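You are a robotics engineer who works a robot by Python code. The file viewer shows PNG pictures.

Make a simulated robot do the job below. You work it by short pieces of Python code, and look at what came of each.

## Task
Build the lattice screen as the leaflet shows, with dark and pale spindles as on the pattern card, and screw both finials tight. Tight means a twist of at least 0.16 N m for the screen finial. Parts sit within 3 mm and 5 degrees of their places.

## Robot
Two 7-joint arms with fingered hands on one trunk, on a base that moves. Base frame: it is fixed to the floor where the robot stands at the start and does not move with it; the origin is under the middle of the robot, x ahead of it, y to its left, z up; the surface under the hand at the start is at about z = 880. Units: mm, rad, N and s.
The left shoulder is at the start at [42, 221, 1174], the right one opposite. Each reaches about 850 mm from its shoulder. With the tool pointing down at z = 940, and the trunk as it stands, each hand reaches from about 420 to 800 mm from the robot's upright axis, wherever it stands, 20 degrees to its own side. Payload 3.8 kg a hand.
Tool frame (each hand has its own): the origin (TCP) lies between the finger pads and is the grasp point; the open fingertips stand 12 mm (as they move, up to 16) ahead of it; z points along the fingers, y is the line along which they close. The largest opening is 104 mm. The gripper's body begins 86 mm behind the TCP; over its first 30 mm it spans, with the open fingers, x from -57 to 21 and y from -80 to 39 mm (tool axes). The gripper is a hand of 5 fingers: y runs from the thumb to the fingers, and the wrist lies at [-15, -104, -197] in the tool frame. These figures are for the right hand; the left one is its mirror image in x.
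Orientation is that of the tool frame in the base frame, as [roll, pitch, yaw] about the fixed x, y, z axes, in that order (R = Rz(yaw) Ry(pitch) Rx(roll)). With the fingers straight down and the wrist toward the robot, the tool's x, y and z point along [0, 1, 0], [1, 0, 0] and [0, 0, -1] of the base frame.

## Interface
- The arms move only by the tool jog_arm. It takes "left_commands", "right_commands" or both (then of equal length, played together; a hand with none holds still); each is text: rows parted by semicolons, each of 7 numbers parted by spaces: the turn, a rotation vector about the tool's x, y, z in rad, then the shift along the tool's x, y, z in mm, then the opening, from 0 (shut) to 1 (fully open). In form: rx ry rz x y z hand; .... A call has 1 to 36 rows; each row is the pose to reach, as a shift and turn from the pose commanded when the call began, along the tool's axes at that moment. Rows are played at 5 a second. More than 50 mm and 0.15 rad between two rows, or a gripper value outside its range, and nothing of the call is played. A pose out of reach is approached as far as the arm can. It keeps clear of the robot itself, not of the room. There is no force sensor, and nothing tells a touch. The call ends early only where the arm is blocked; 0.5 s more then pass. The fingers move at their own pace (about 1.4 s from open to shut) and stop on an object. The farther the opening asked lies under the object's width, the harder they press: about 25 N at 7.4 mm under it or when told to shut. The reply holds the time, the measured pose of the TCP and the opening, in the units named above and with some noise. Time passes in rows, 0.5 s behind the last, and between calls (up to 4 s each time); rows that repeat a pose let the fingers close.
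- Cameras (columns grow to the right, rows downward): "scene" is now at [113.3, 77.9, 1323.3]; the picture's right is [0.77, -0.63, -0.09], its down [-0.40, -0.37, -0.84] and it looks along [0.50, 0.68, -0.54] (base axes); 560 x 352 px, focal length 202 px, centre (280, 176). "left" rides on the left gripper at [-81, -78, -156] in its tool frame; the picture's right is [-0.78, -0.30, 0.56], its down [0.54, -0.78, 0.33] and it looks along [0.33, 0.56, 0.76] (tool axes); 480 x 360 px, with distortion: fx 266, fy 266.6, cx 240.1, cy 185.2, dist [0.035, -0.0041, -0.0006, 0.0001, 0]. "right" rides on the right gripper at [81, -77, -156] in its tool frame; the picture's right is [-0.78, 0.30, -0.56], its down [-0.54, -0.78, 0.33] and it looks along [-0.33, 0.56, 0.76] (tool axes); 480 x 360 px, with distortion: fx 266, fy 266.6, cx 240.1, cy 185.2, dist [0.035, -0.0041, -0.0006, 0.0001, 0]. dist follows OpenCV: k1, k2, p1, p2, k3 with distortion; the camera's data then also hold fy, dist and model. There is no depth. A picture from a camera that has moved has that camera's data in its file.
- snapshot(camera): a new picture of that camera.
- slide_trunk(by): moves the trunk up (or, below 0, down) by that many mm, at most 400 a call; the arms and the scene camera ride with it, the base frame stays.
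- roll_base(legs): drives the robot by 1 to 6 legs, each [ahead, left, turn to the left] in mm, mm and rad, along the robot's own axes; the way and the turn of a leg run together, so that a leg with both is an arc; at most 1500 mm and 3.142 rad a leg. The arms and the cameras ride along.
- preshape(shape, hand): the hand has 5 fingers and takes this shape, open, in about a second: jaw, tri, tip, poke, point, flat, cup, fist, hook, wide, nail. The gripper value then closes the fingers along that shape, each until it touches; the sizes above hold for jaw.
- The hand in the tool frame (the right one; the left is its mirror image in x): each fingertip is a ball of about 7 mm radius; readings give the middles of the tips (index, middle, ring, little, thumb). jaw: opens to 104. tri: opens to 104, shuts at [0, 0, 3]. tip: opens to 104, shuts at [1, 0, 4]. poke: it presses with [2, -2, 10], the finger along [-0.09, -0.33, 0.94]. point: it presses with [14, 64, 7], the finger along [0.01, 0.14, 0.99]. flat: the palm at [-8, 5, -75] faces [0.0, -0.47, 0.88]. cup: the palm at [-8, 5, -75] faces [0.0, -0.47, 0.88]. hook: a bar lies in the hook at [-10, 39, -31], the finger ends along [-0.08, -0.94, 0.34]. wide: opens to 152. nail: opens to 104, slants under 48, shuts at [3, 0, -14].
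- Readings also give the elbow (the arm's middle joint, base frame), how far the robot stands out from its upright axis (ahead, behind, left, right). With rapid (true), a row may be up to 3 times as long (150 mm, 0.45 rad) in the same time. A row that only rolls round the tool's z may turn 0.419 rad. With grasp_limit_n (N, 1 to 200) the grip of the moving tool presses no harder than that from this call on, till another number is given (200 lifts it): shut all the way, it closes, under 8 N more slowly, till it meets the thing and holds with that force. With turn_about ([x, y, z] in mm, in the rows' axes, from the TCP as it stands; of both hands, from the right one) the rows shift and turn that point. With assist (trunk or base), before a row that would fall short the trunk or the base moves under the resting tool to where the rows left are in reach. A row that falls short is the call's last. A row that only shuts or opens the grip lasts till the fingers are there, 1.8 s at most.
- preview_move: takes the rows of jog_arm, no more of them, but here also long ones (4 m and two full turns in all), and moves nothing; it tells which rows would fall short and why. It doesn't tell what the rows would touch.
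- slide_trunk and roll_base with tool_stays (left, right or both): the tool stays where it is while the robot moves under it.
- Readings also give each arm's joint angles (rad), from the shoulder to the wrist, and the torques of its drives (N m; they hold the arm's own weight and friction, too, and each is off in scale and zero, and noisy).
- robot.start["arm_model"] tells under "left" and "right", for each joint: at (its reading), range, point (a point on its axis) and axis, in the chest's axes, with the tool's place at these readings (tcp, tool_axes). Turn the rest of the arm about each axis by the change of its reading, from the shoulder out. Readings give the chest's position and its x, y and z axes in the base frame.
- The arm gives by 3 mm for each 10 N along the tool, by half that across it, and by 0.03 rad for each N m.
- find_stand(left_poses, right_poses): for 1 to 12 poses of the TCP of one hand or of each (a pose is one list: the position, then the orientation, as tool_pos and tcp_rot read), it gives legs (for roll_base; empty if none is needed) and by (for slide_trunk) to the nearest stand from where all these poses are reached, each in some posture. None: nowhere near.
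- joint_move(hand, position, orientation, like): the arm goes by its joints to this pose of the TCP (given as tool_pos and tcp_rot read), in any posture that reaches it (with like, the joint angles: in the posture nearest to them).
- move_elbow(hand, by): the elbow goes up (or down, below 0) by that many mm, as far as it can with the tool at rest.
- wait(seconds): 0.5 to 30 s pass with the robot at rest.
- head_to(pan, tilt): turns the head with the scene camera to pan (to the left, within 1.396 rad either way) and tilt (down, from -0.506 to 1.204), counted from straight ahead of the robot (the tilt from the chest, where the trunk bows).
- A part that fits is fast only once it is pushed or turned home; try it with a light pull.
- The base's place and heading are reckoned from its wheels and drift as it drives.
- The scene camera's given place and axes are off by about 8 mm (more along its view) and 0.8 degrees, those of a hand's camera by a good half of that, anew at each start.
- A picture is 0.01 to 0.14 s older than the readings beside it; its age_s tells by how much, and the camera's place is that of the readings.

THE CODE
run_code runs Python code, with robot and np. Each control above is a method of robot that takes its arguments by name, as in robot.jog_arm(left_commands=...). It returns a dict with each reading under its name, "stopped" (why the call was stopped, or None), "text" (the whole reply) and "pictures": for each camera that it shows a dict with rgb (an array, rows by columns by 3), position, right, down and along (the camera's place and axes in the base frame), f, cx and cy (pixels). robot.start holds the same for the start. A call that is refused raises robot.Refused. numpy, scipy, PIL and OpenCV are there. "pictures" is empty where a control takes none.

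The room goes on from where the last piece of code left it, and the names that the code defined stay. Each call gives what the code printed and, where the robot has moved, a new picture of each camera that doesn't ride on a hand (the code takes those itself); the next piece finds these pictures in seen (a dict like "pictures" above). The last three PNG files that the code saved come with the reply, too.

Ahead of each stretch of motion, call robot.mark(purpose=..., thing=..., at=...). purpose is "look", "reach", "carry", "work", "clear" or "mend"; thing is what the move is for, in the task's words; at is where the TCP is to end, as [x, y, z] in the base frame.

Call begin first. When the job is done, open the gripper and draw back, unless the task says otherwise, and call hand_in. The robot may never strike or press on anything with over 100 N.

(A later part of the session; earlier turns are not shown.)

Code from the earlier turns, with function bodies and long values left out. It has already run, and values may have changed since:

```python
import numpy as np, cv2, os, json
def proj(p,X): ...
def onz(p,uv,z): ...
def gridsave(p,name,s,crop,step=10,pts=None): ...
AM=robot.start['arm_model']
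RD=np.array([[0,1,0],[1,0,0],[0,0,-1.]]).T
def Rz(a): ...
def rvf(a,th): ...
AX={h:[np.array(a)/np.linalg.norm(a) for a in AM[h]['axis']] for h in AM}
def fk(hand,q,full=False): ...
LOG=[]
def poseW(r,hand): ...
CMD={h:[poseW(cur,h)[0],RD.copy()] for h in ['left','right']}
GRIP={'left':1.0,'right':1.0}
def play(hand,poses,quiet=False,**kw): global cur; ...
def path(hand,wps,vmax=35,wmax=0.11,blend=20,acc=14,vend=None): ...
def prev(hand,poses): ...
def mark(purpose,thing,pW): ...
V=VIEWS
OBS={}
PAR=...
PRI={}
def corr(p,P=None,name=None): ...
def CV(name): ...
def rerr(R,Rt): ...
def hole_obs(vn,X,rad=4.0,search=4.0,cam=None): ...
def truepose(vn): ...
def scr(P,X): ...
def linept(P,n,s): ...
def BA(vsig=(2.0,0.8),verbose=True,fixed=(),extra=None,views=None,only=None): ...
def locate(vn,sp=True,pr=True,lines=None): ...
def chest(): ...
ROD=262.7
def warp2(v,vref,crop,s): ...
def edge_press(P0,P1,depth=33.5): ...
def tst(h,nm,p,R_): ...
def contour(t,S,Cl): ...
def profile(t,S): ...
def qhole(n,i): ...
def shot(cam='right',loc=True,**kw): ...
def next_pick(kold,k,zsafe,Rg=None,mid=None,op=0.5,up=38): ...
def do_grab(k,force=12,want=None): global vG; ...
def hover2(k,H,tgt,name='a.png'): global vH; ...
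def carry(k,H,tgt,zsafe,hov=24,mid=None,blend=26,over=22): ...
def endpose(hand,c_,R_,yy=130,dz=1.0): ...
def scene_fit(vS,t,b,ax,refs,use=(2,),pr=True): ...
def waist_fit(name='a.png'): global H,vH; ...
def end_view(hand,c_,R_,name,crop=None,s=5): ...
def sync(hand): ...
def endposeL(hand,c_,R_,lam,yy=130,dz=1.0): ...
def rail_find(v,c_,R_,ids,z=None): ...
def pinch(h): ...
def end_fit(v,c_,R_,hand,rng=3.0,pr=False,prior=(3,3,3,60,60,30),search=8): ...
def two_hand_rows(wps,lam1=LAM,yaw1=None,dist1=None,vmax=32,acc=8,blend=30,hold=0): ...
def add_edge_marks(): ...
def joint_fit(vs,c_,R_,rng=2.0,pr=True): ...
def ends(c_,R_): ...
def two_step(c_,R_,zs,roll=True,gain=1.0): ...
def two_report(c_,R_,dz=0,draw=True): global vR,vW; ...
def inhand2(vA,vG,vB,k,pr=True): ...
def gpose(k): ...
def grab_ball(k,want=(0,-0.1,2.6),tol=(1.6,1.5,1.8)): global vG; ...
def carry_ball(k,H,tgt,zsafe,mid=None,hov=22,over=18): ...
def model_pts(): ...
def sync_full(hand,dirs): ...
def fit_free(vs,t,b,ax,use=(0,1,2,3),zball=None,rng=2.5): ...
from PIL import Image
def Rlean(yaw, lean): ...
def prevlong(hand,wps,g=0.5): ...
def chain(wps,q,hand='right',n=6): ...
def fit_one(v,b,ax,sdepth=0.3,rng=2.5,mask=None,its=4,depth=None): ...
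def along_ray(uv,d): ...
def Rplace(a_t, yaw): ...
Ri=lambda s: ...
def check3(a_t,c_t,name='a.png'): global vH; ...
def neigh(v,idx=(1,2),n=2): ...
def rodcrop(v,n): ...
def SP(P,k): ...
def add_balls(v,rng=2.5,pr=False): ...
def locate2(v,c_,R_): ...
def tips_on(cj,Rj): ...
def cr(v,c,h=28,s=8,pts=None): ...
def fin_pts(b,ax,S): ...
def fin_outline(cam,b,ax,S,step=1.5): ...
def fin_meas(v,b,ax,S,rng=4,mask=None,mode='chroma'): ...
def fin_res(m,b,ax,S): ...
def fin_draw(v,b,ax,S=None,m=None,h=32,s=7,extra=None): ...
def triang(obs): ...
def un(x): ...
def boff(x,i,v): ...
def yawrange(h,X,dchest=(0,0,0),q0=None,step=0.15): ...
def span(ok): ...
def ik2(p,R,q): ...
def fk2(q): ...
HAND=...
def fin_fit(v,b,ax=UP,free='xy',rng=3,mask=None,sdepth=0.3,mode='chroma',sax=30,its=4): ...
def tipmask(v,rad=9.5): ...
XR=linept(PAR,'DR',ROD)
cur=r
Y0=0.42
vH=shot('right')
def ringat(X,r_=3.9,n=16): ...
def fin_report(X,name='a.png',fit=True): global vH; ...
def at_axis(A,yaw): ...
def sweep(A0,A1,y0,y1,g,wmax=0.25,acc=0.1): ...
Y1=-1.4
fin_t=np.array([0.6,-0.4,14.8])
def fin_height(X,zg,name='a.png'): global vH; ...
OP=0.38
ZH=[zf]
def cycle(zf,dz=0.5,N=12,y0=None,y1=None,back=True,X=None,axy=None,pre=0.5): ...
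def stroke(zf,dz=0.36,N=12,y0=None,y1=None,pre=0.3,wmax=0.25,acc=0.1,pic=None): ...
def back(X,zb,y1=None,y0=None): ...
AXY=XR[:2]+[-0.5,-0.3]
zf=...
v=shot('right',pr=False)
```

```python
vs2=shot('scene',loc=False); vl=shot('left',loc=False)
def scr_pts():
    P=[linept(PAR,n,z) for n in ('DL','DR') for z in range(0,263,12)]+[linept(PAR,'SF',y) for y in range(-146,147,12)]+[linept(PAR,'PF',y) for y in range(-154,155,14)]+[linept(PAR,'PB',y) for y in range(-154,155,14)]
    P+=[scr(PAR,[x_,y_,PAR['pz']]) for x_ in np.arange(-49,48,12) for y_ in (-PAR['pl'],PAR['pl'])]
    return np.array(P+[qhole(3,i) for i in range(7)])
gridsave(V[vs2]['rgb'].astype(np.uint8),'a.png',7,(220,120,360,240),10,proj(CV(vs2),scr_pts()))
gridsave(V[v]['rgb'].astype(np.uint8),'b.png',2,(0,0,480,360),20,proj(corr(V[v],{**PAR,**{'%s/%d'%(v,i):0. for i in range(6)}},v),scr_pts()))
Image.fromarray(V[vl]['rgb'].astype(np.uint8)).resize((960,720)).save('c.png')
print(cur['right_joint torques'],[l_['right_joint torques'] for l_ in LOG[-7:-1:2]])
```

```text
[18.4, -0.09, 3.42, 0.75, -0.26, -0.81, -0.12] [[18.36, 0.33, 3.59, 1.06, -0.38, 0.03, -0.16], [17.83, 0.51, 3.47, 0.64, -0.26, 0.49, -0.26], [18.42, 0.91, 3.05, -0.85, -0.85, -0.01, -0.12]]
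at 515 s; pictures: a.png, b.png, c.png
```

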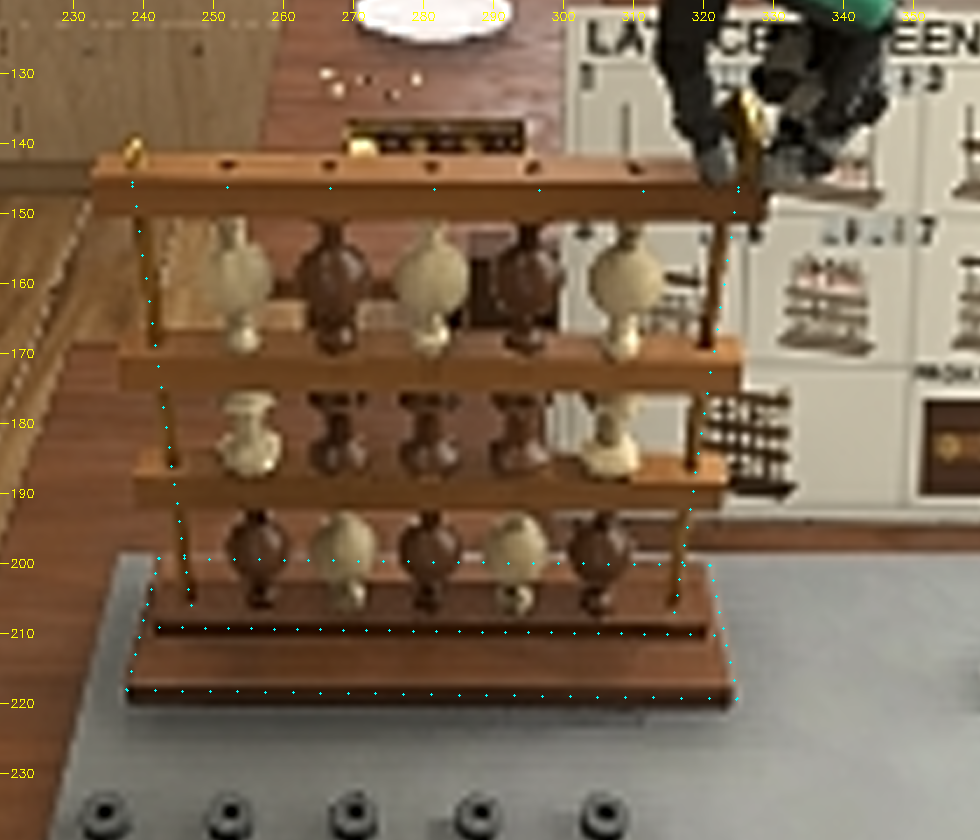

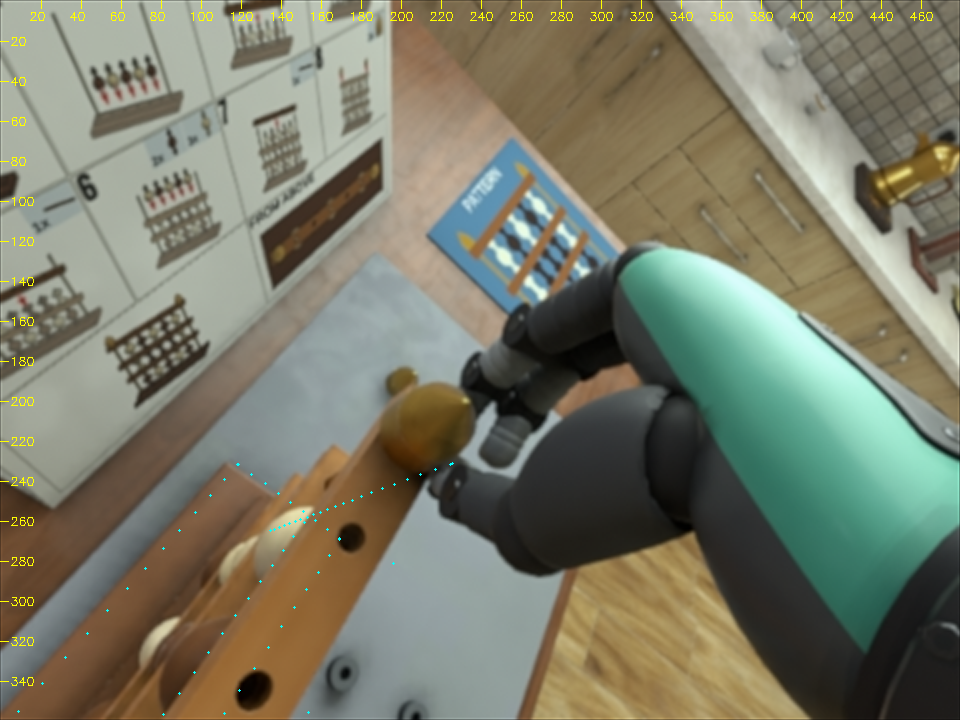

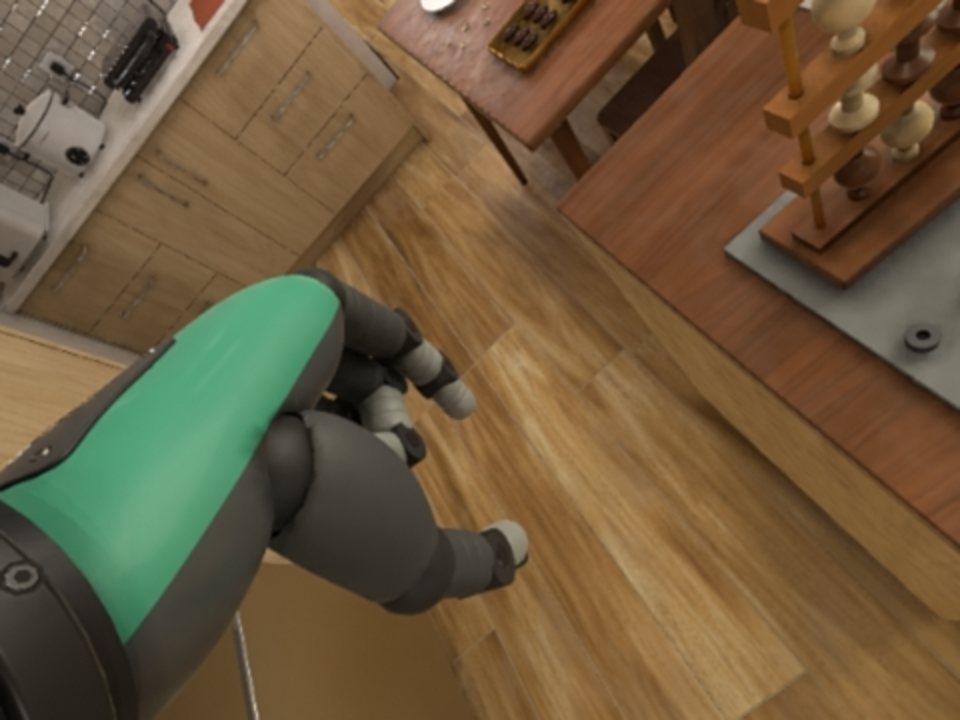

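```python
for i in range(6): PAR['%s/%d'%(v,i)]=PAR['r238/%d'%i]*0.5
p,R=truepose(v); cam=CV(v)
obs={'Q3_5':(175,268.8),'Q3_4':(126.7,345)}; 
o5=hole_obs(v,onz(cam,np.array(obs['Q3_5']),1168.4),4.0,4); o4=hole_obs(v,onz(cam,np.array(obs['Q3_4']),1168.4),4.0,4); print(o5,o4)
for zz in (1168.4,):
    print('hole 5 moved',onz(cam,o5[0],zz)-qhole(3,5),'hole 4',onz(cam,np.array(obs['Q3_4']),zz)-qhole(3,4))
print('finial tip',onz(cam,np.array([232,199.7]),1166+35.5+2)-XR)
print([(p+R@np.array(cur['right_fingertips'][i])).round(1) for i in (0,1,4)])
print('plinth corner',onz(cam,np.array([112.5,231.5]),905)-scr(PAR,[PAR['pb'],-PAR['pl'],905]))
```

```text
(array([175.15, 268.3 ]), np.float64(4.166526052984941), np.float64(78.83890341909245)) (array([126.44, 344.72]), np.float64(4.2041906305960515), np.float64(100.59426122298359))
hole 5 moved [16.86  1.47  2.39] hole 4 [16.26  1.42  2.39]
finial tip [19.77 -0.67 24.89]
[array([ 632.9, -142. , 1176.3]), array([ 614.2, -136.4, 1180.5]), array([ 624. , -115.6, 1179.8])]
plinth corner [6.21 4.14 0.  ]
at 515 s; pictures: none, as the robot has not moved
```

```python
p0,R0=CMD['right'][0].copy(),CMD['right'][1].copy()
mark('mend','lattice screen',p0+[-16,0,0])
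rows=[(p0+[-x_,0,-x_*0.1],R0,0.) for x_ in (1.5,4,7,10,12.5,14.5,16)]
r=play('right',rows); print([cur['right_fingertips'][i] for i in (0,1,4)])
v=shot('right',loc=False); cam=CV(v)
gridsave(V[v]['rgb'].astype(np.uint8),'b.png',2,(0,0,480,360),20,proj(cam,scr_pts()))
o5=hole_obs(v,qhole(3,5)+[1,1,0],4.0,7); print(None if o5 is None else onz(cam,o5[0],1166.2)-qhole(3,5))
vs2=shot('scene',loc=False); gridsave(V[vs2]['rgb'].astype(np.uint8),'a.png',7,(220,120,360,240),10,proj(CV(vs2),scr_pts()))
```

```text
t 516.7 right at [ 606.78 -131.74 1181.4 ] err [ 0.49 -5.55  0.75] rot err mrad [ -7.16  -3.21 -13.8 ] w 8.5
[[8.9, 12.0, 3.7], [-9.5, 5.6, 0.9], [0.5, -1.5, -1.1]]
[3.01 2.16 0.19]
at 517 s; pictures: scene, b.png, a.png
```

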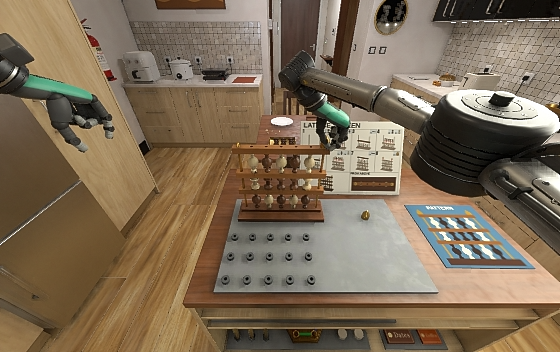

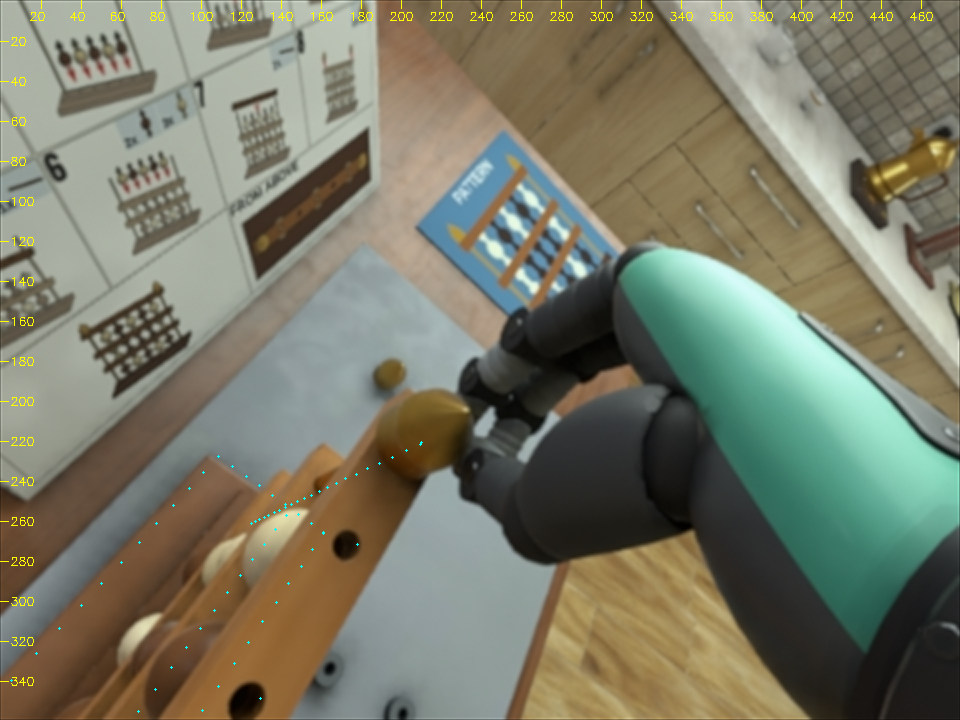

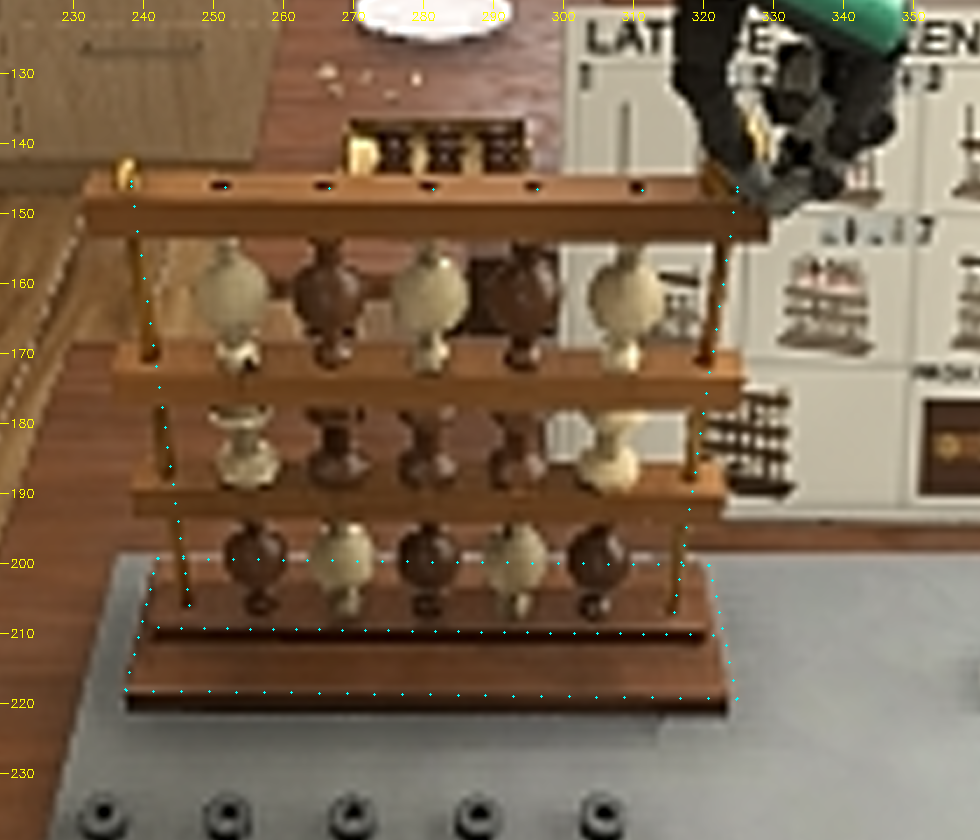

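```python
print(cur['right_joint angles'])
p0,R0=CMD['right'][0].copy(),CMD['right'][1].copy(); OP2=0.46
Af=np.r_[XR[:2]+[1.8,1.5],XR[2]-11.8+3.5]
pa,Ra=at_axis(Af,Y1+0.25)
rows=[(p0+[-3,0.5,1],R0,0.),(p0+[-6,1,3],R0,0.),(p0+[-6,1,3],R0,OP2)]
rows+=[((p0+[-6,1,3])*(1-s)+pa*s,Rz(Y1+0.25*s)@RD,OP2) for s in (0.2,0.55,0.85,1.0)]+sweep(Af,Af-[0,0,1],Y1+0.25,Y0,OP2,wmax=0.3,acc=0.12)
t=prev('right',rows); print(len(rows),t[:200]); assert t.startswith('every')
mark('mend','finial',rows[-1][0]); r=play('right',rows)
v=shot('right',loc=False); gridsave(V[v]['rgb'].astype(np.uint8),'b.png',2,(0,0,480,360),20,proj(CV(v),scr_pts()))
for i in range(1,6):
    o=hole_obs(v,qhole(3,i)+[1,1,0],4.0,7); print(i,None if o is None else (onz(CV(v),o[0],1166)-qhole(3,i)).round(1))
```

```text
[1.712, 0.065, -1.604, 0.745, -2.068, 1.943, -1.182]
15 every row is in reach
right fingertips at the last pose, as now bent (base frame): [[510.0, 499.0, 1180.0], [517.0, 481.0, 1183.0], [520.0, 462.0, 1250.0], [526.0, 452.0, 1254.0], [505.0, 483.0, 1185.
t 520.8 right at [ 626.54 -124.88 1183.3 ] err [ 0.82 -0.6  -0.81] rot err mrad [ 1.06 -2.37  1.2 ] w 48.3
1 None
2 [ 1.2  1.1 -0. ]
3 [ 1.3  1.4 -0. ]
4 [ 1.5  1.6 -0. ]
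5 [ 1.7  1.8 -0. ]
at 521 s; pictures: scene, b.png
```

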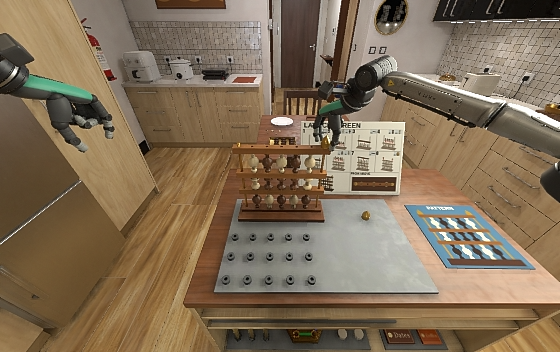

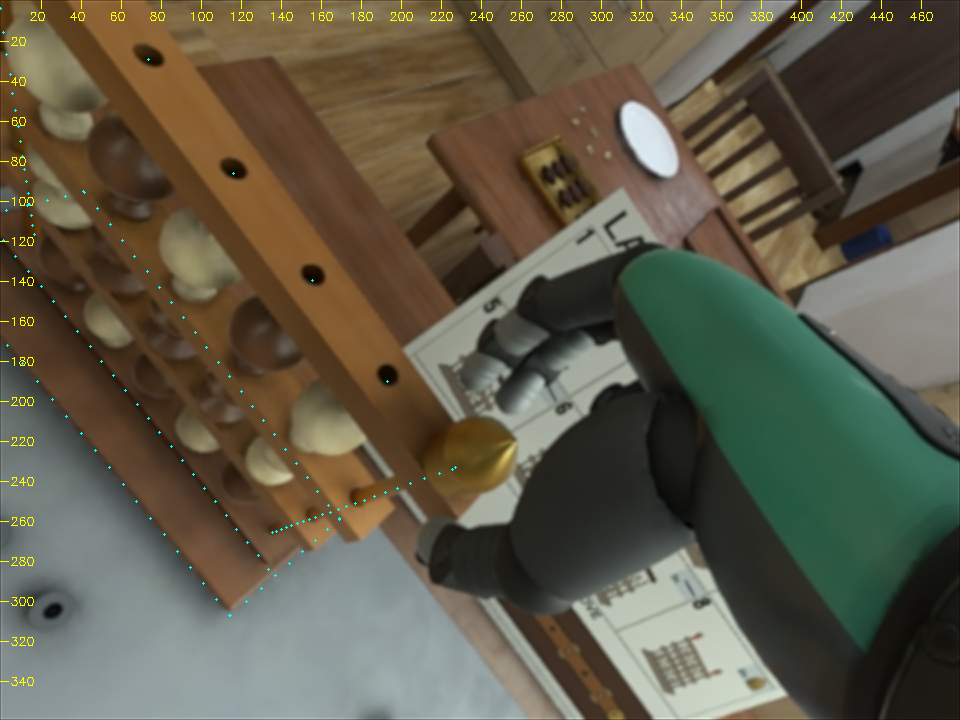

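```python
PAR['sx']+=1.0; PAR['sy']+=1.0; PAR['syaw']+=3
locate(v); 
for k_,s_ in (('sx',3),('sy',3),('syaw',15)): PRI[k_]=(PAR[k_],s_)
BA(views=[v],only=['sx','sy','syaw']); print([k_ for w_,k_ in OBS if w_==v])
XR=linept(PAR,'DR',ROD); z_=fin_height(XR,-11.8); print(XR)
def rail3(): return (qhole(3,0)+qhole(3,6))/2,Rz((PAR['syaw']+PAR['Q3a'])/1e3)
c_,R_=rail3(); pS,RSt=endposeL('left',c_,R_,0.5,yy=50,dz=0.5); pS=pS+[2.5,0,0]
rows=path('left',[((560,220,1250),RSt),(pS+[0,22,50],RSt),(pS,RSt)],vmax=32,acc=8,blend=25)
t=prev('left',rows); print(len(rows),t[:200]); assert t.startswith('every')
print('cameras apart',[np.linalg.norm(pS+RSt@[-81,-77,-156]-XR-Rz(y_)@RD@[81,-77,-156]).round() for y_ in (0.42,0.1,-0.2)])
mark('reach','third rail',pS); r=play('left',rows)
vl=end_view('left',c_,R_,'b.png')
```

```text
r258 n 16 med 0.17 [ 0.81 -2.65  0.13 -1.23 -0.96  0.43] out []
sx=625.39(0.20)  sy=3.82(0.34)  syaw=1.36(1.58)
r258 n 16 med 0.07 [-0.59 -2.12  1.46 -0.8  -0.35  0.79] out []
['Q3_2', 'Q3_3', 'Q3_4', 'Q3_5', 'hC0', 'L:SF:-130', 'L:SF:-104', 'L:SF:-78', 'L:SF:-52', 'L:SF:-26', 'L:SF:0', 'L:SF:26', 'L:SF:52', 'L:SF:78', 'L:SF:104', 'L:MB:-340']
r259 foot under rod top -11.60 side [-0.3  -0.86] tilt [ 32.48 -36.54] in tool [-0.41 -0.5  15.4 ] track [-0.35  0.14 -1.69]
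[ 625.43 -123.83 1178.61]
17 every row is in reach
left fingertips at the last pose, as now bent (base frame): [[488.0, 664.0, 1156.0], [448.0, 686.0, 1197.0], [440.0, 703.0, 1197.0], [435.0, 716.0, 1196.0], [431.0, 648.0, 1157.0
cameras apart [np.float64(143.0), np.float64(110.0), np.float64(90.0)]
t 524.4 left at [ 626.34   55.97 1160.2 ] err [-0.94  0.42  0.62] rot err mrad [-5.02  5.76 -0.78] w 45.1
l260 n 11 med 0.06 [-1.18 -0.    0.94  0.44 -0.1   0.76] out []
left tips on rail [[30.7, 48.8, -11.1], [-28.1, 49.6, -9.6]]
at 524 s; pictures: scene, a.png, b.png
```

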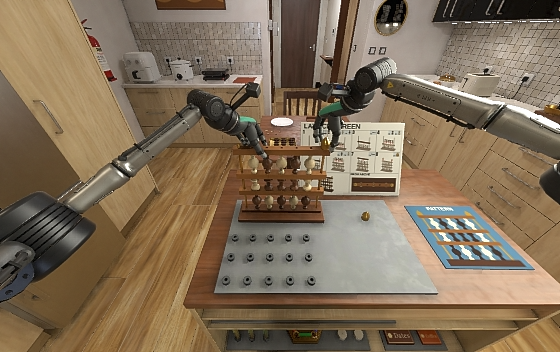

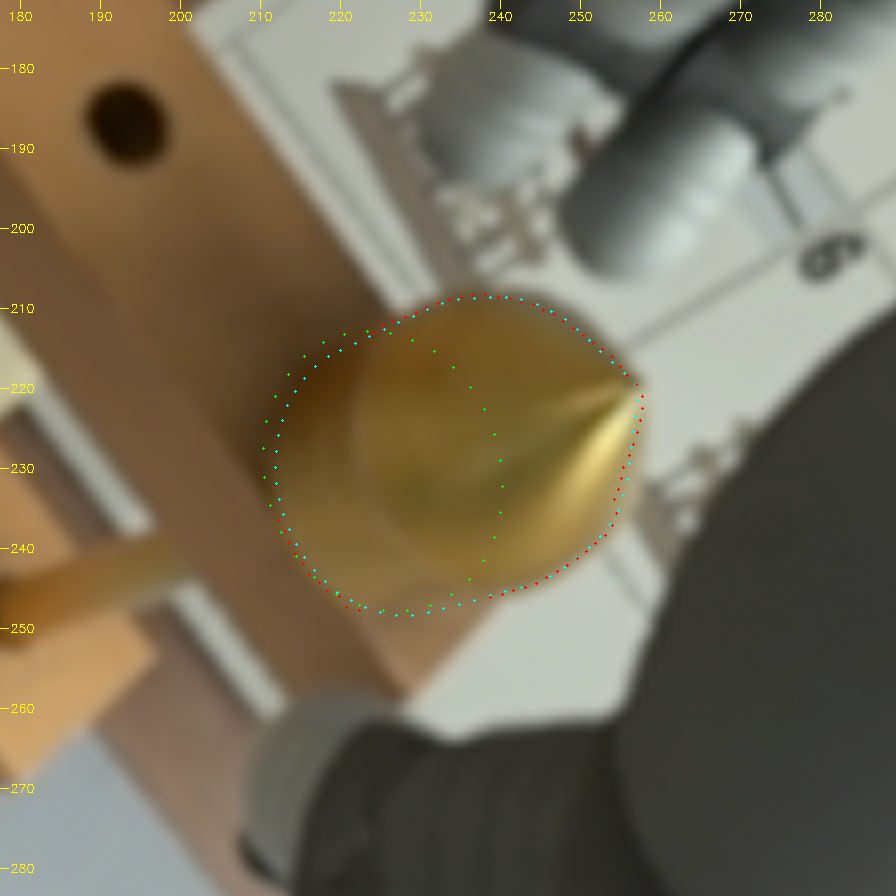

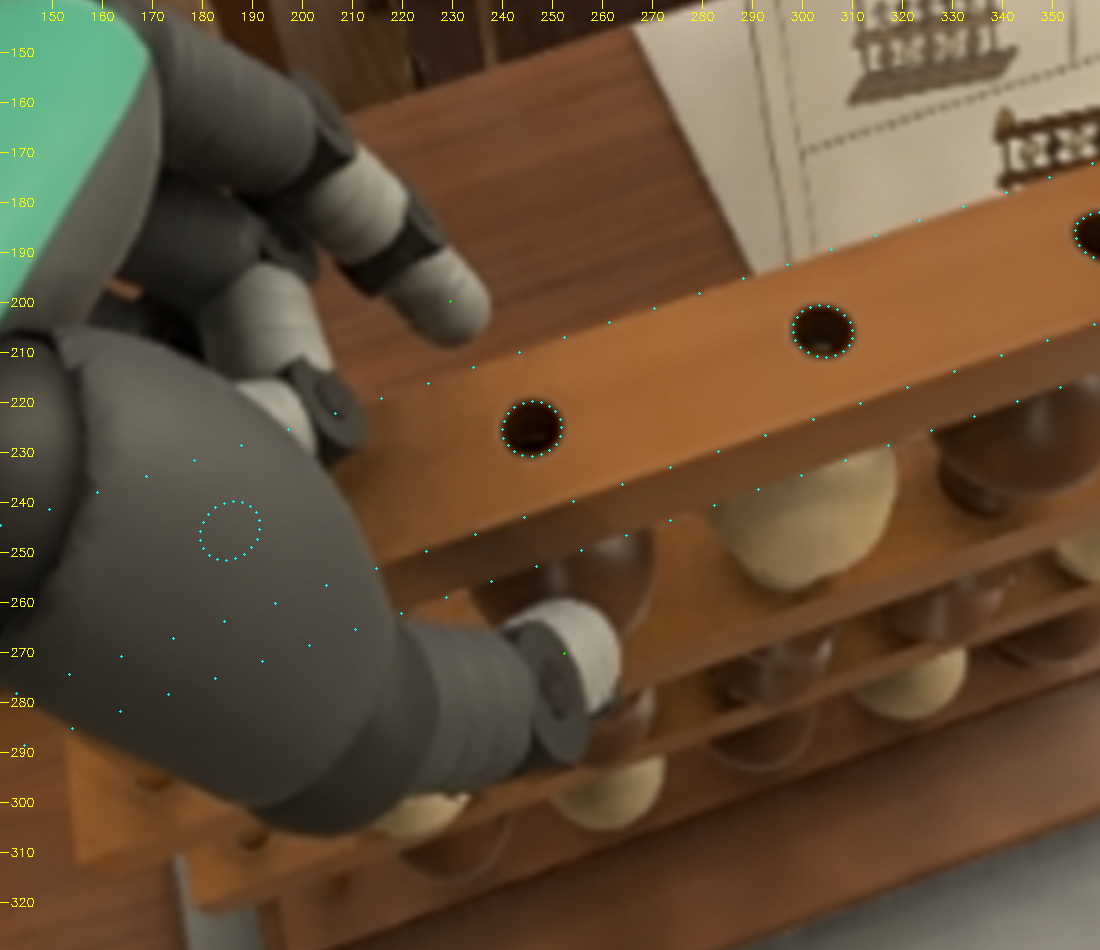

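```python
mark('work','third rail',pS); pS=CMD['left'][0]+[1.0,0,0]
r=play('left',[(pS,RSt,0.)]*4,grasp_limit_n=18); print([cur['left_fingertips'][i] for i in (0,4)])
def holes_moved(v):
    out=[]
    for i in range(1,6):
        o=hole_obs(v,qhole(3,i),4.0,7)
        if o is not None: out.append((i,(onz(CV(v),o[0],1166)-qhole(3,i))[:2].round(1).tolist()))
    return out
def shot_like(ref):
    v=shot(V[ref]['cam'],loc=False)
    for i in range(6): PAR['%s/%d'%(v,i)]=PAR['%s/%d'%(ref,i)]
    return v
vref=vH; v=shot_like(vref); print(holes_moved(v))
vl=shot('left',loc=False); Image.fromarray(V[vl]['rgb'].astype(np.uint8)).resize((960,720)).save('b.png')
Image.fromarray(cr(vl,proj(CV(vl),XR),30,12)).save('a.png')
```

```text
t 525.7 left at [ 626.39   55.75 1160.  ] err [-1.9   0.2   0.42] rot err mrad [-5.02  5.76 -0.78] w 23.6
[[-0.5, 16.6, 4.1], [0.1, -21.4, 3.7]]
[(2, [1.1, -0.1]), (3, [1.0, 0.1]), (4, [0.9, 0.2]), (5, [1.0, 0.2])]
at 526 s; pictures: scene, b.png, a.png
```

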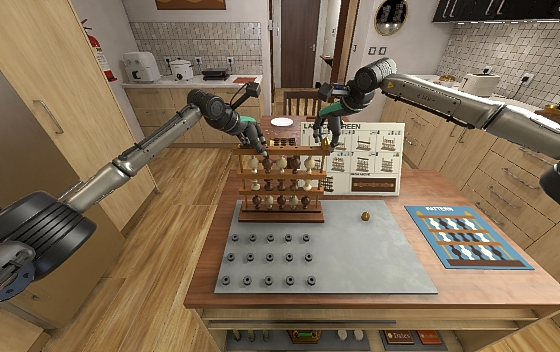

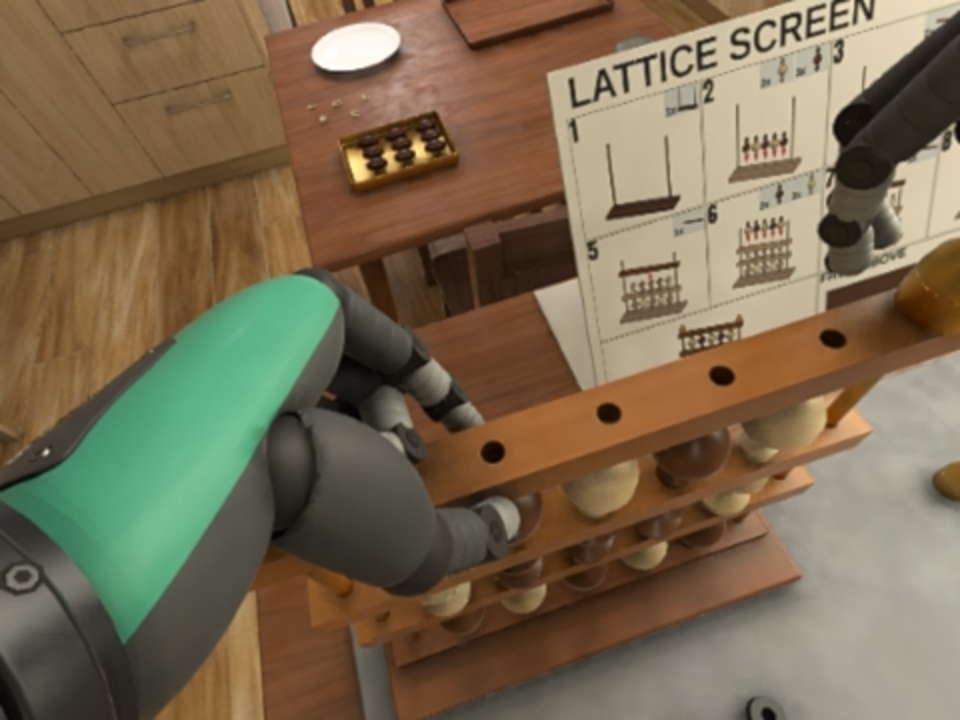

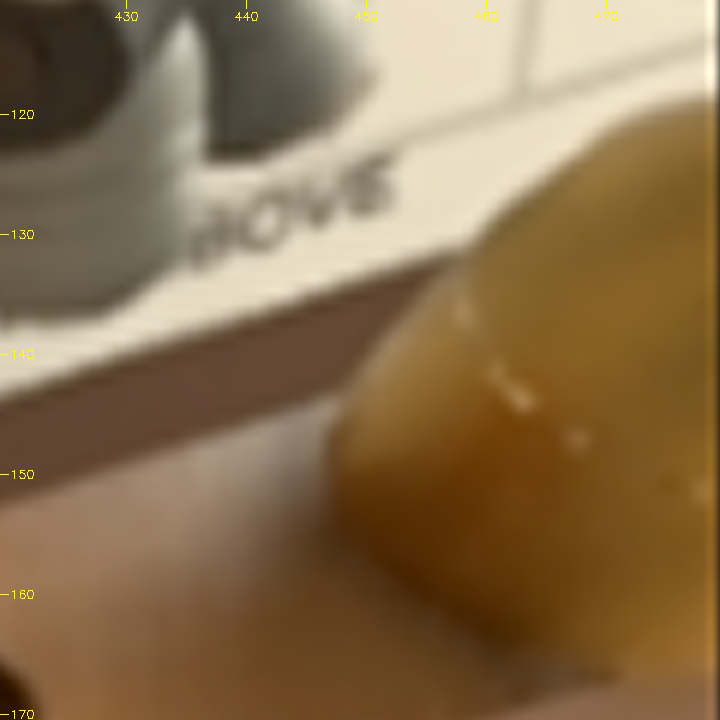

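```python
p0,R0=CMD['right'][0].copy(),CMD['right'][1].copy(); pg=p0+[0.8,-0.6,-0.4]
mark('work','finial',pg); r=play('right',[(pg,R0,0.36),(pg,R0,0.)],grasp_limit_n=20)
def rd(h='right'):
    T_=np.array(cur[h+'_fingertips']); p,R=poseW(cur,h); o='left' if h=='right' else 'right'
    print(' tips',T_[[0,1,4]].tolist(),'w',cur[h+'_grip_width'],'tq',cur[h+'_joint torques'],'rot',(rerr(R,CMD[h][1])*1000).round(0),'| other',cur[o+'_grip_width'],[cur[o+'_fingertips'][i] for i in (0,4)],(poseW(cur,o)[0]-CMD[o][0]).round(1))
rd(); tq0=np.array(cur['right_joint torques'])
vr0=shot('right',pr=False); vl0=shot('left',loc=False)
Image.fromarray(np.concatenate([cr(vr0,(235,228),45,8),cr(vl0,(450,140),30,12)],1)).save('a.png')
```

```text
t 528.1 right at [ 627.68 -125.61 1182.3 ] err [ 1.16 -0.73 -1.41] rot err mrad [ 2.07  0.27 -1.8 ] w 18.0
 tips [[8.3, 14.6, 4.1], [-9.0, 14.2, 4.0], [-0.7, -19.3, 3.3]] w 18.0 tq [19.15, 1.15, 9.64, 0.53, -0.47, -1.04, -0.08] rot [ 2.  0. -2.] | other 16.0 [[-0.6, 13.2, 3.7], [0.1, -19.6, 3.9]] [-0.5  0.8 -0.6]
at 528 s; pictures: scene, a.png
```

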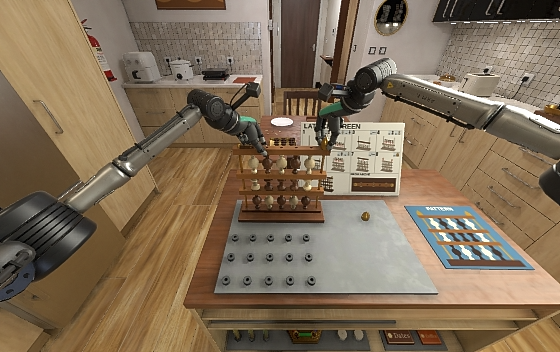

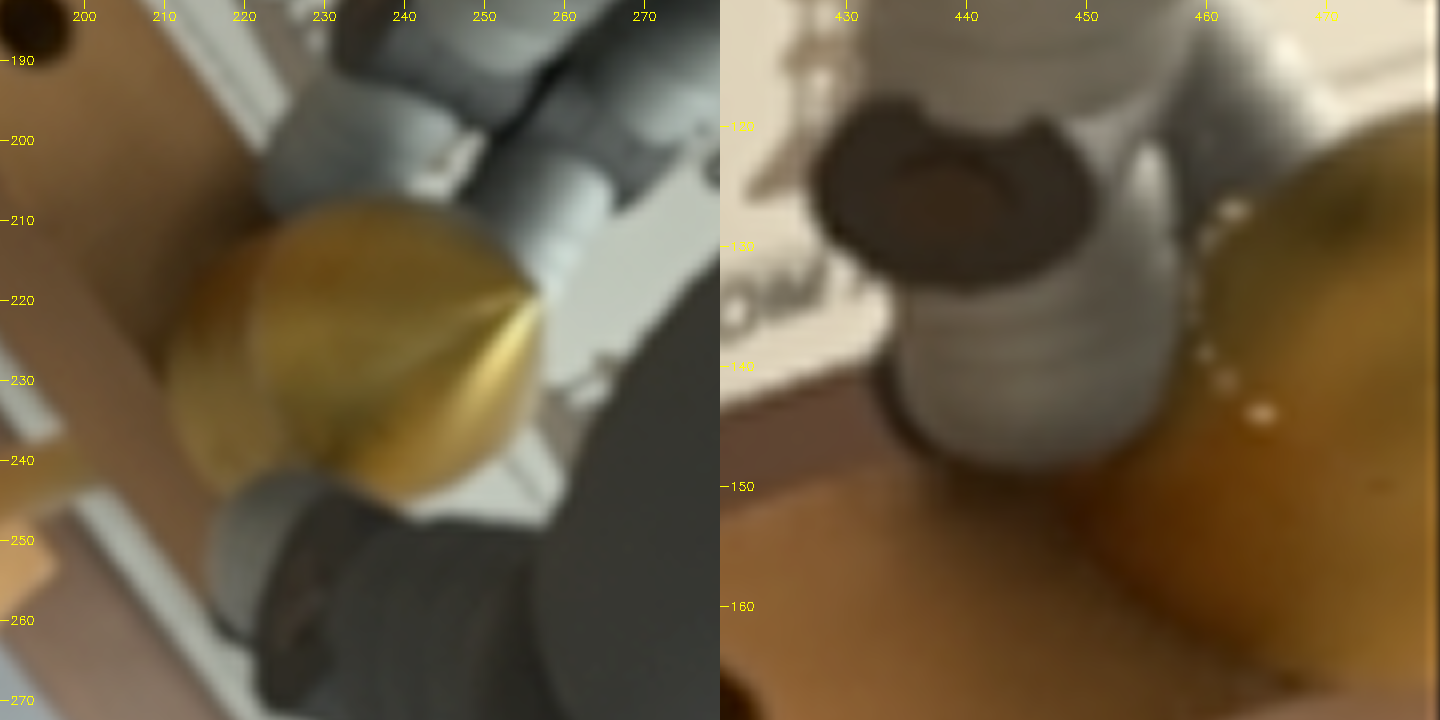

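```python
Ac=CMD['right'][0]+CMD['right'][1]@fin_t
rows=sweep(Ac,Ac,Y0,Y0-0.45,0.,wmax=0.09,acc=0.05); print(len(rows)); t=prev('right',rows); assert t.startswith('every'),t
r=play('right',rows); rd()
vr1=shot('right',loc=False); vl1=shot('left',loc=False)
for i in range(6): PAR['%s/%d'%(vl1,i)]=PAR['%s/%d'%(vl0,i)]=PAR['l260/%d'%i]
print(holes_moved(vl0),holes_moved(vl1))
Image.fromarray(np.concatenate([cr(vr1,(235,228),45,8),cr(vl1,(450,140),30,12)],1)).save('a.png')
```

```text
7
t 530.0 right at [ 625.11 -124.79 1182.1 ] err [-1.18  0.31 -1.61] rot err mrad [ 4.96 -1.72  8.2 ] w 15.1
 tips [[10.6, 13.9, 4.3], [-10.7, 13.7, 4.2], [-5.0, -18.3, 2.1]] w 15.1 tq [20.52, 2.63, 9.39, -1.28, -1.38, 0.01, -0.06] rot [ 5. -2.  8.] | other 16.0 [[-0.6, 13.2, 3.7], [0.1, -19.6, 3.9]] [-0.3  1.  -0.7]
[(2, [1.2, -0.5]), (3, [1.4, -0.9]), (4, [1.4, -1.2]), (5, [1.6, -1.6])] [(2, [2.6, -0.7]), (3, [2.7, -0.9]), (4, [2.7, -1.2]), (5, [3.0, -1.4])]
at 530 s; pictures: scene, a.png
```

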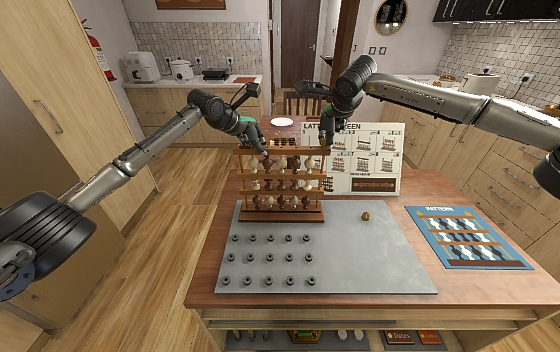

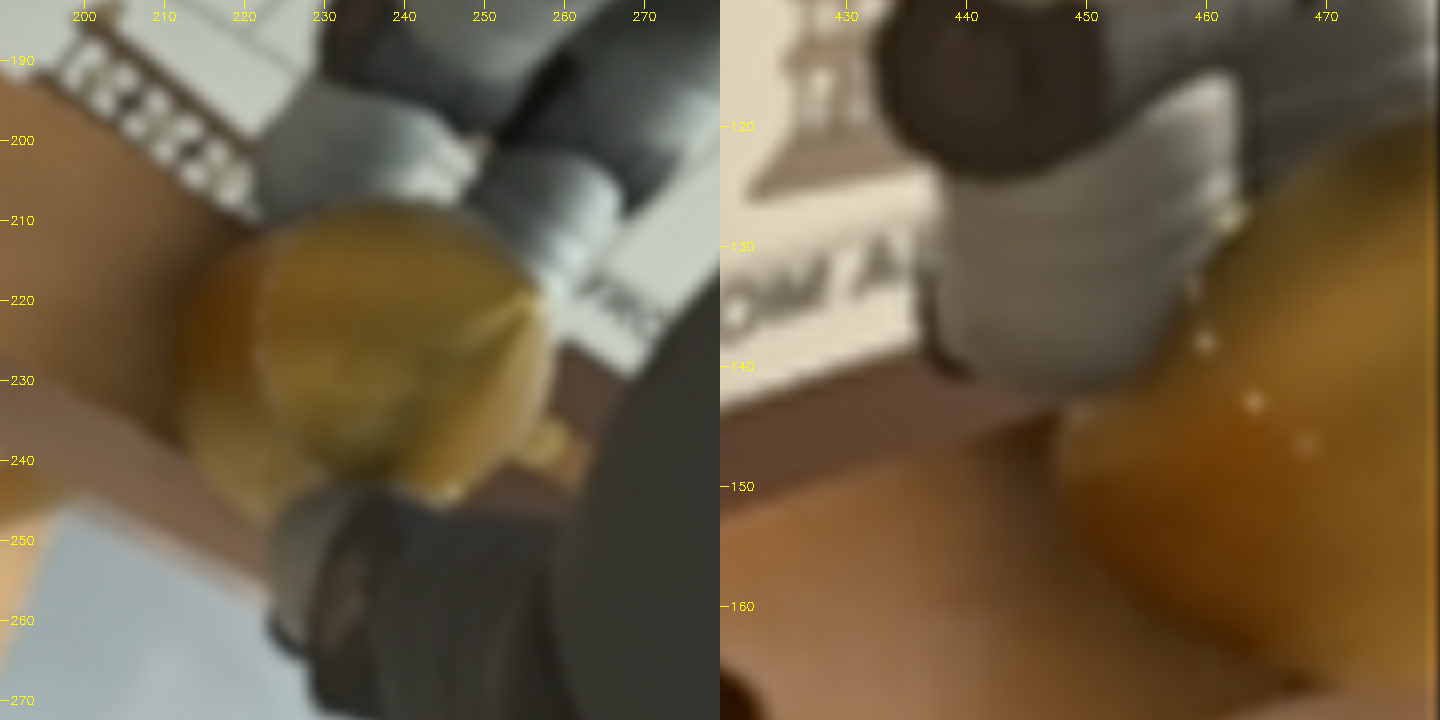

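```python
def feats(h,r):
    q=np.array(r[h+'_joint angles']); p,T,pts,axs=fk(h,q,True); C=np.array(r['chest axes']).T; g=C.T@np.array([0,0,1.])
    # link frames
    m=AM[h]; R=np.eye(3); Rs=[]
    for i in range(7): R=R@rvf(AX[h][i],q[i]-m['at'][i]); Rs.append(R)
    F=[]
    for j in range(7):
        f=[1.]
        for l in range(j,7): f+=list(np.cross(g,axs[j])@Rs[l])
        F.append(np.array(f))
    Jv=np.cross(axs,p-pts)/1000@T; Jr=axs@T
    return F,np.c_[Jv,Jr]
def gravfit(h,idx):
    FF=[feats(h,LOG[i])[0] for i in idx]; tq=np.array([LOG[i][h+'_joint torques'] for i in idx]); co=[];sd=[]
    for j in range(7):
        A=np.array([f[j] for f in FF]); w=np.ones(len(A))
        for it in range(8):
            x=np.linalg.solve((A.T*w)@A+1e-3*np.eye(A.shape[1]),(A.T*w)@tq[:,j]); e=tq[:,j]-A@x; s=1.48*np.median(np.abs(e)); w=1/(1+(e/(2*s))**2)
        co.append(x); sd.append(s)
    return co,np.array(sd)
def uniq(h):
    out=[];last=None
    for i,l_ in enumerate(LOG):
        if h+'_joint angles' not in l_ or 'chest axes' not in l_: continue
        q=np.array(l_[h+'_joint angles'])
        if last is None or np.abs(q-last).max()>0.02: out.append(i)
        last=q
    return out
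GM={}
for h in ('right','left'):
    idx=uniq(h); GM[h]=gravfit(h,idx); print(h,len(idx),GM[h][1].round(2))
def wrench(h,r,pr=True):
    F,J=feats(h,r); co,sd=GM[h]; e=np.array(r[h+'_joint torques'])-np.array([F[j]@co[j] for j in range(7)])
    A=np.vstack([J/sd[:,None],np.diag([1/15,1/15,1/15,1/0.1,1/0.1,1/1.0])]); x=np.linalg.lstsq(A,np.r_[e/sd,np.zeros(6)],rcond=None)[0]
    return x,np.sqrt(np.diag(np.linalg.inv(A.T@A))),e
for l_ in LOG[-22:]:
    x,s_,e=wrench('right',l_); print(l_['clock'],l_['right_grip_width'],'F',x[:3].round(1),'Tz %.2f'%x[5],'+-%.2f'%s_[5],e[4:].round(2))
```

```text
right 116 [0.52 0.48 0.29 0.27 0.14 0.12 0.05]
left 46 [0.27 0.34 0.19 0.27 0.08 0.07 0.03]
454.3 39.7 F [ 0.  -0.  -0.2] Tz 0.03 +-0.08 [-0.03 -0.02  0.03]
460.3 39.7 F [-0.2 -0.5 -0.4] Tz -0.07 +-0.08 [ 0.1   0.08 -0.06]
466.2 40.1 F [0.4 0.8 0.7] Tz 0.05 +-0.08 [-0.1  -0.06  0.03]
472.5 40.6 F [ 0.4 -0.6 -0.4] Tz -0.04 +-0.08 [ 0.08  0.06 -0.04]
478.6 41.6 F [-0.2  0.3 -0.3] Tz 0.03 +-0.08 [ 0.03 -0.05  0.04]
482.1 20.3 F [-1.   0.7  0.2] Tz -0.07 +-0.08 [-0.06  0.22 -0.08]
485.4 40.6 F [-0.1 -0.5 -0.6] Tz 0.06 +-0.08 [-0.01  0.12  0.03]
488.7 20.3 F [-2.8  0.1  0.7] Tz -0.03 +-0.08 [ 0.29  0.57 -0.13]
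492.0 39.3 F [ 0.  -0.1 -0.4] Tz 0.00 +-0.08 [-0.05 -0.04  0.  ]
495.3 17.9 F [ 0.2 -1.4 -0.6] Tz -0.07 +-0.08 [ 0.12 -0.17 -0.04]
498.3 41.4 F [-0.1 -0.1 -0.1] Tz 0.03 +-0.08 [0.02 0.12 0.01]
501.7 19.7 F [-1.8 -0.7 -0.1] Tz -0.10 +-0.08 [ 0.23  0.29 -0.14]
505.0 39.5 F [-0.1  0.   0.5] Tz -0.02 +-0.08 [ 0.13 -0.01  0.  ]
508.3 18.2 F [ 1.3  1.4 -0.3] Tz -0.06 +-0.08 [-0.36 -0.21  0.  ]
511.6 38.4 F [-0.3  0.4  0.3] Tz -0.04 +-0.08 [ 0.11 -0.05 -0.01]
514.9 13.9 F [ 3.8 -1.6  0.7] Tz -0.14 +-0.08 [ 0.23 -1.02  0.  ]
516.7 8.5 F [ 1.5 -5.4 -1.9] Tz -0.05 +-0.08 [ 0.75 -0.79 -0.04]
520.8 48.3 F [ 0.2 -0.1 -0.5] Tz -0.02 +-0.08 [ 0.04 -0.02  0.  ]
524.4 48.3 F [-0.  -0.  -0.1] Tz 0.00 +-0.08 [-0.01  0.    0.  ]
525.7 48.3 F [ 0.4 -0.  -0.1] Tz 0.01 +-0.08 [-0.01 -0.03  0.01]
528.1 18.0 F [-0.4  0.3 -3.1] Tz 0.05 +-0.08 [-0.32 -0.37  0.04]
530.0 15.1 F [-3.7 -0.7 -5.3] Tz 0.22 +-0.08 [-0.87  0.45  0.06]
at 530 s; pictures: none, as the robot has not moved
```

```python
rows=sweep(Ac,Ac-[0,0,0.5],Y0-0.45,Y0-0.70,0.,wmax=0.07,acc=0.05); t=prev('right',rows); assert t.startswith('every'),t
r=play('right',rows,grasp_limit_n=24); rd()
x,s_,e=wrench('right',cur); print('F',x[:3].round(1),'Tz %.2f'%x[5],e.round(2))
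vr2=shot('right',loc=False); vl2=shot('left',loc=False)
for i in range(6): PAR['%s/%d'%(vl2,i)]=PAR['l260/%d'%i]
print(holes_moved(vl2))
Image.fromarray(np.concatenate([cr(vr2,(235,228),45,8),cr(vl2,(450,140),30,12)],1)).save('a.png')
```

```text
t 531.5 right at [ 624.83 -125.03 1181.9 ] err [-1.29  0.15 -1.31] rot err mrad [-0.16 -0.57 13.2 ] w 14.3
 tips [[9.5, 12.2, 4.0], [-9.0, 15.1, 3.1], [-4.7, -17.5, 2.3]] w 14.3 tq [18.76, 2.05, 7.65, -1.78, -1.13, 0.41, 0.14] rot [-0. -1. 13.] | other 16.0 [[-0.6, 13.2, 3.7], [-1.4, -19.9, 2.4]] [-0.3  1.1 -0.7]
F [-2.8  0.7 -1.8] Tz 0.44 [ 1.75  1.61 -0.18 -1.74 -0.48  0.7   0.26]
[(2, [2.7, -0.7]), (3, [2.7, -0.9]), (4, [2.8, -1.1]), (5, [2.9, -1.5])]
at 531 s; pictures: scene, a.png
```

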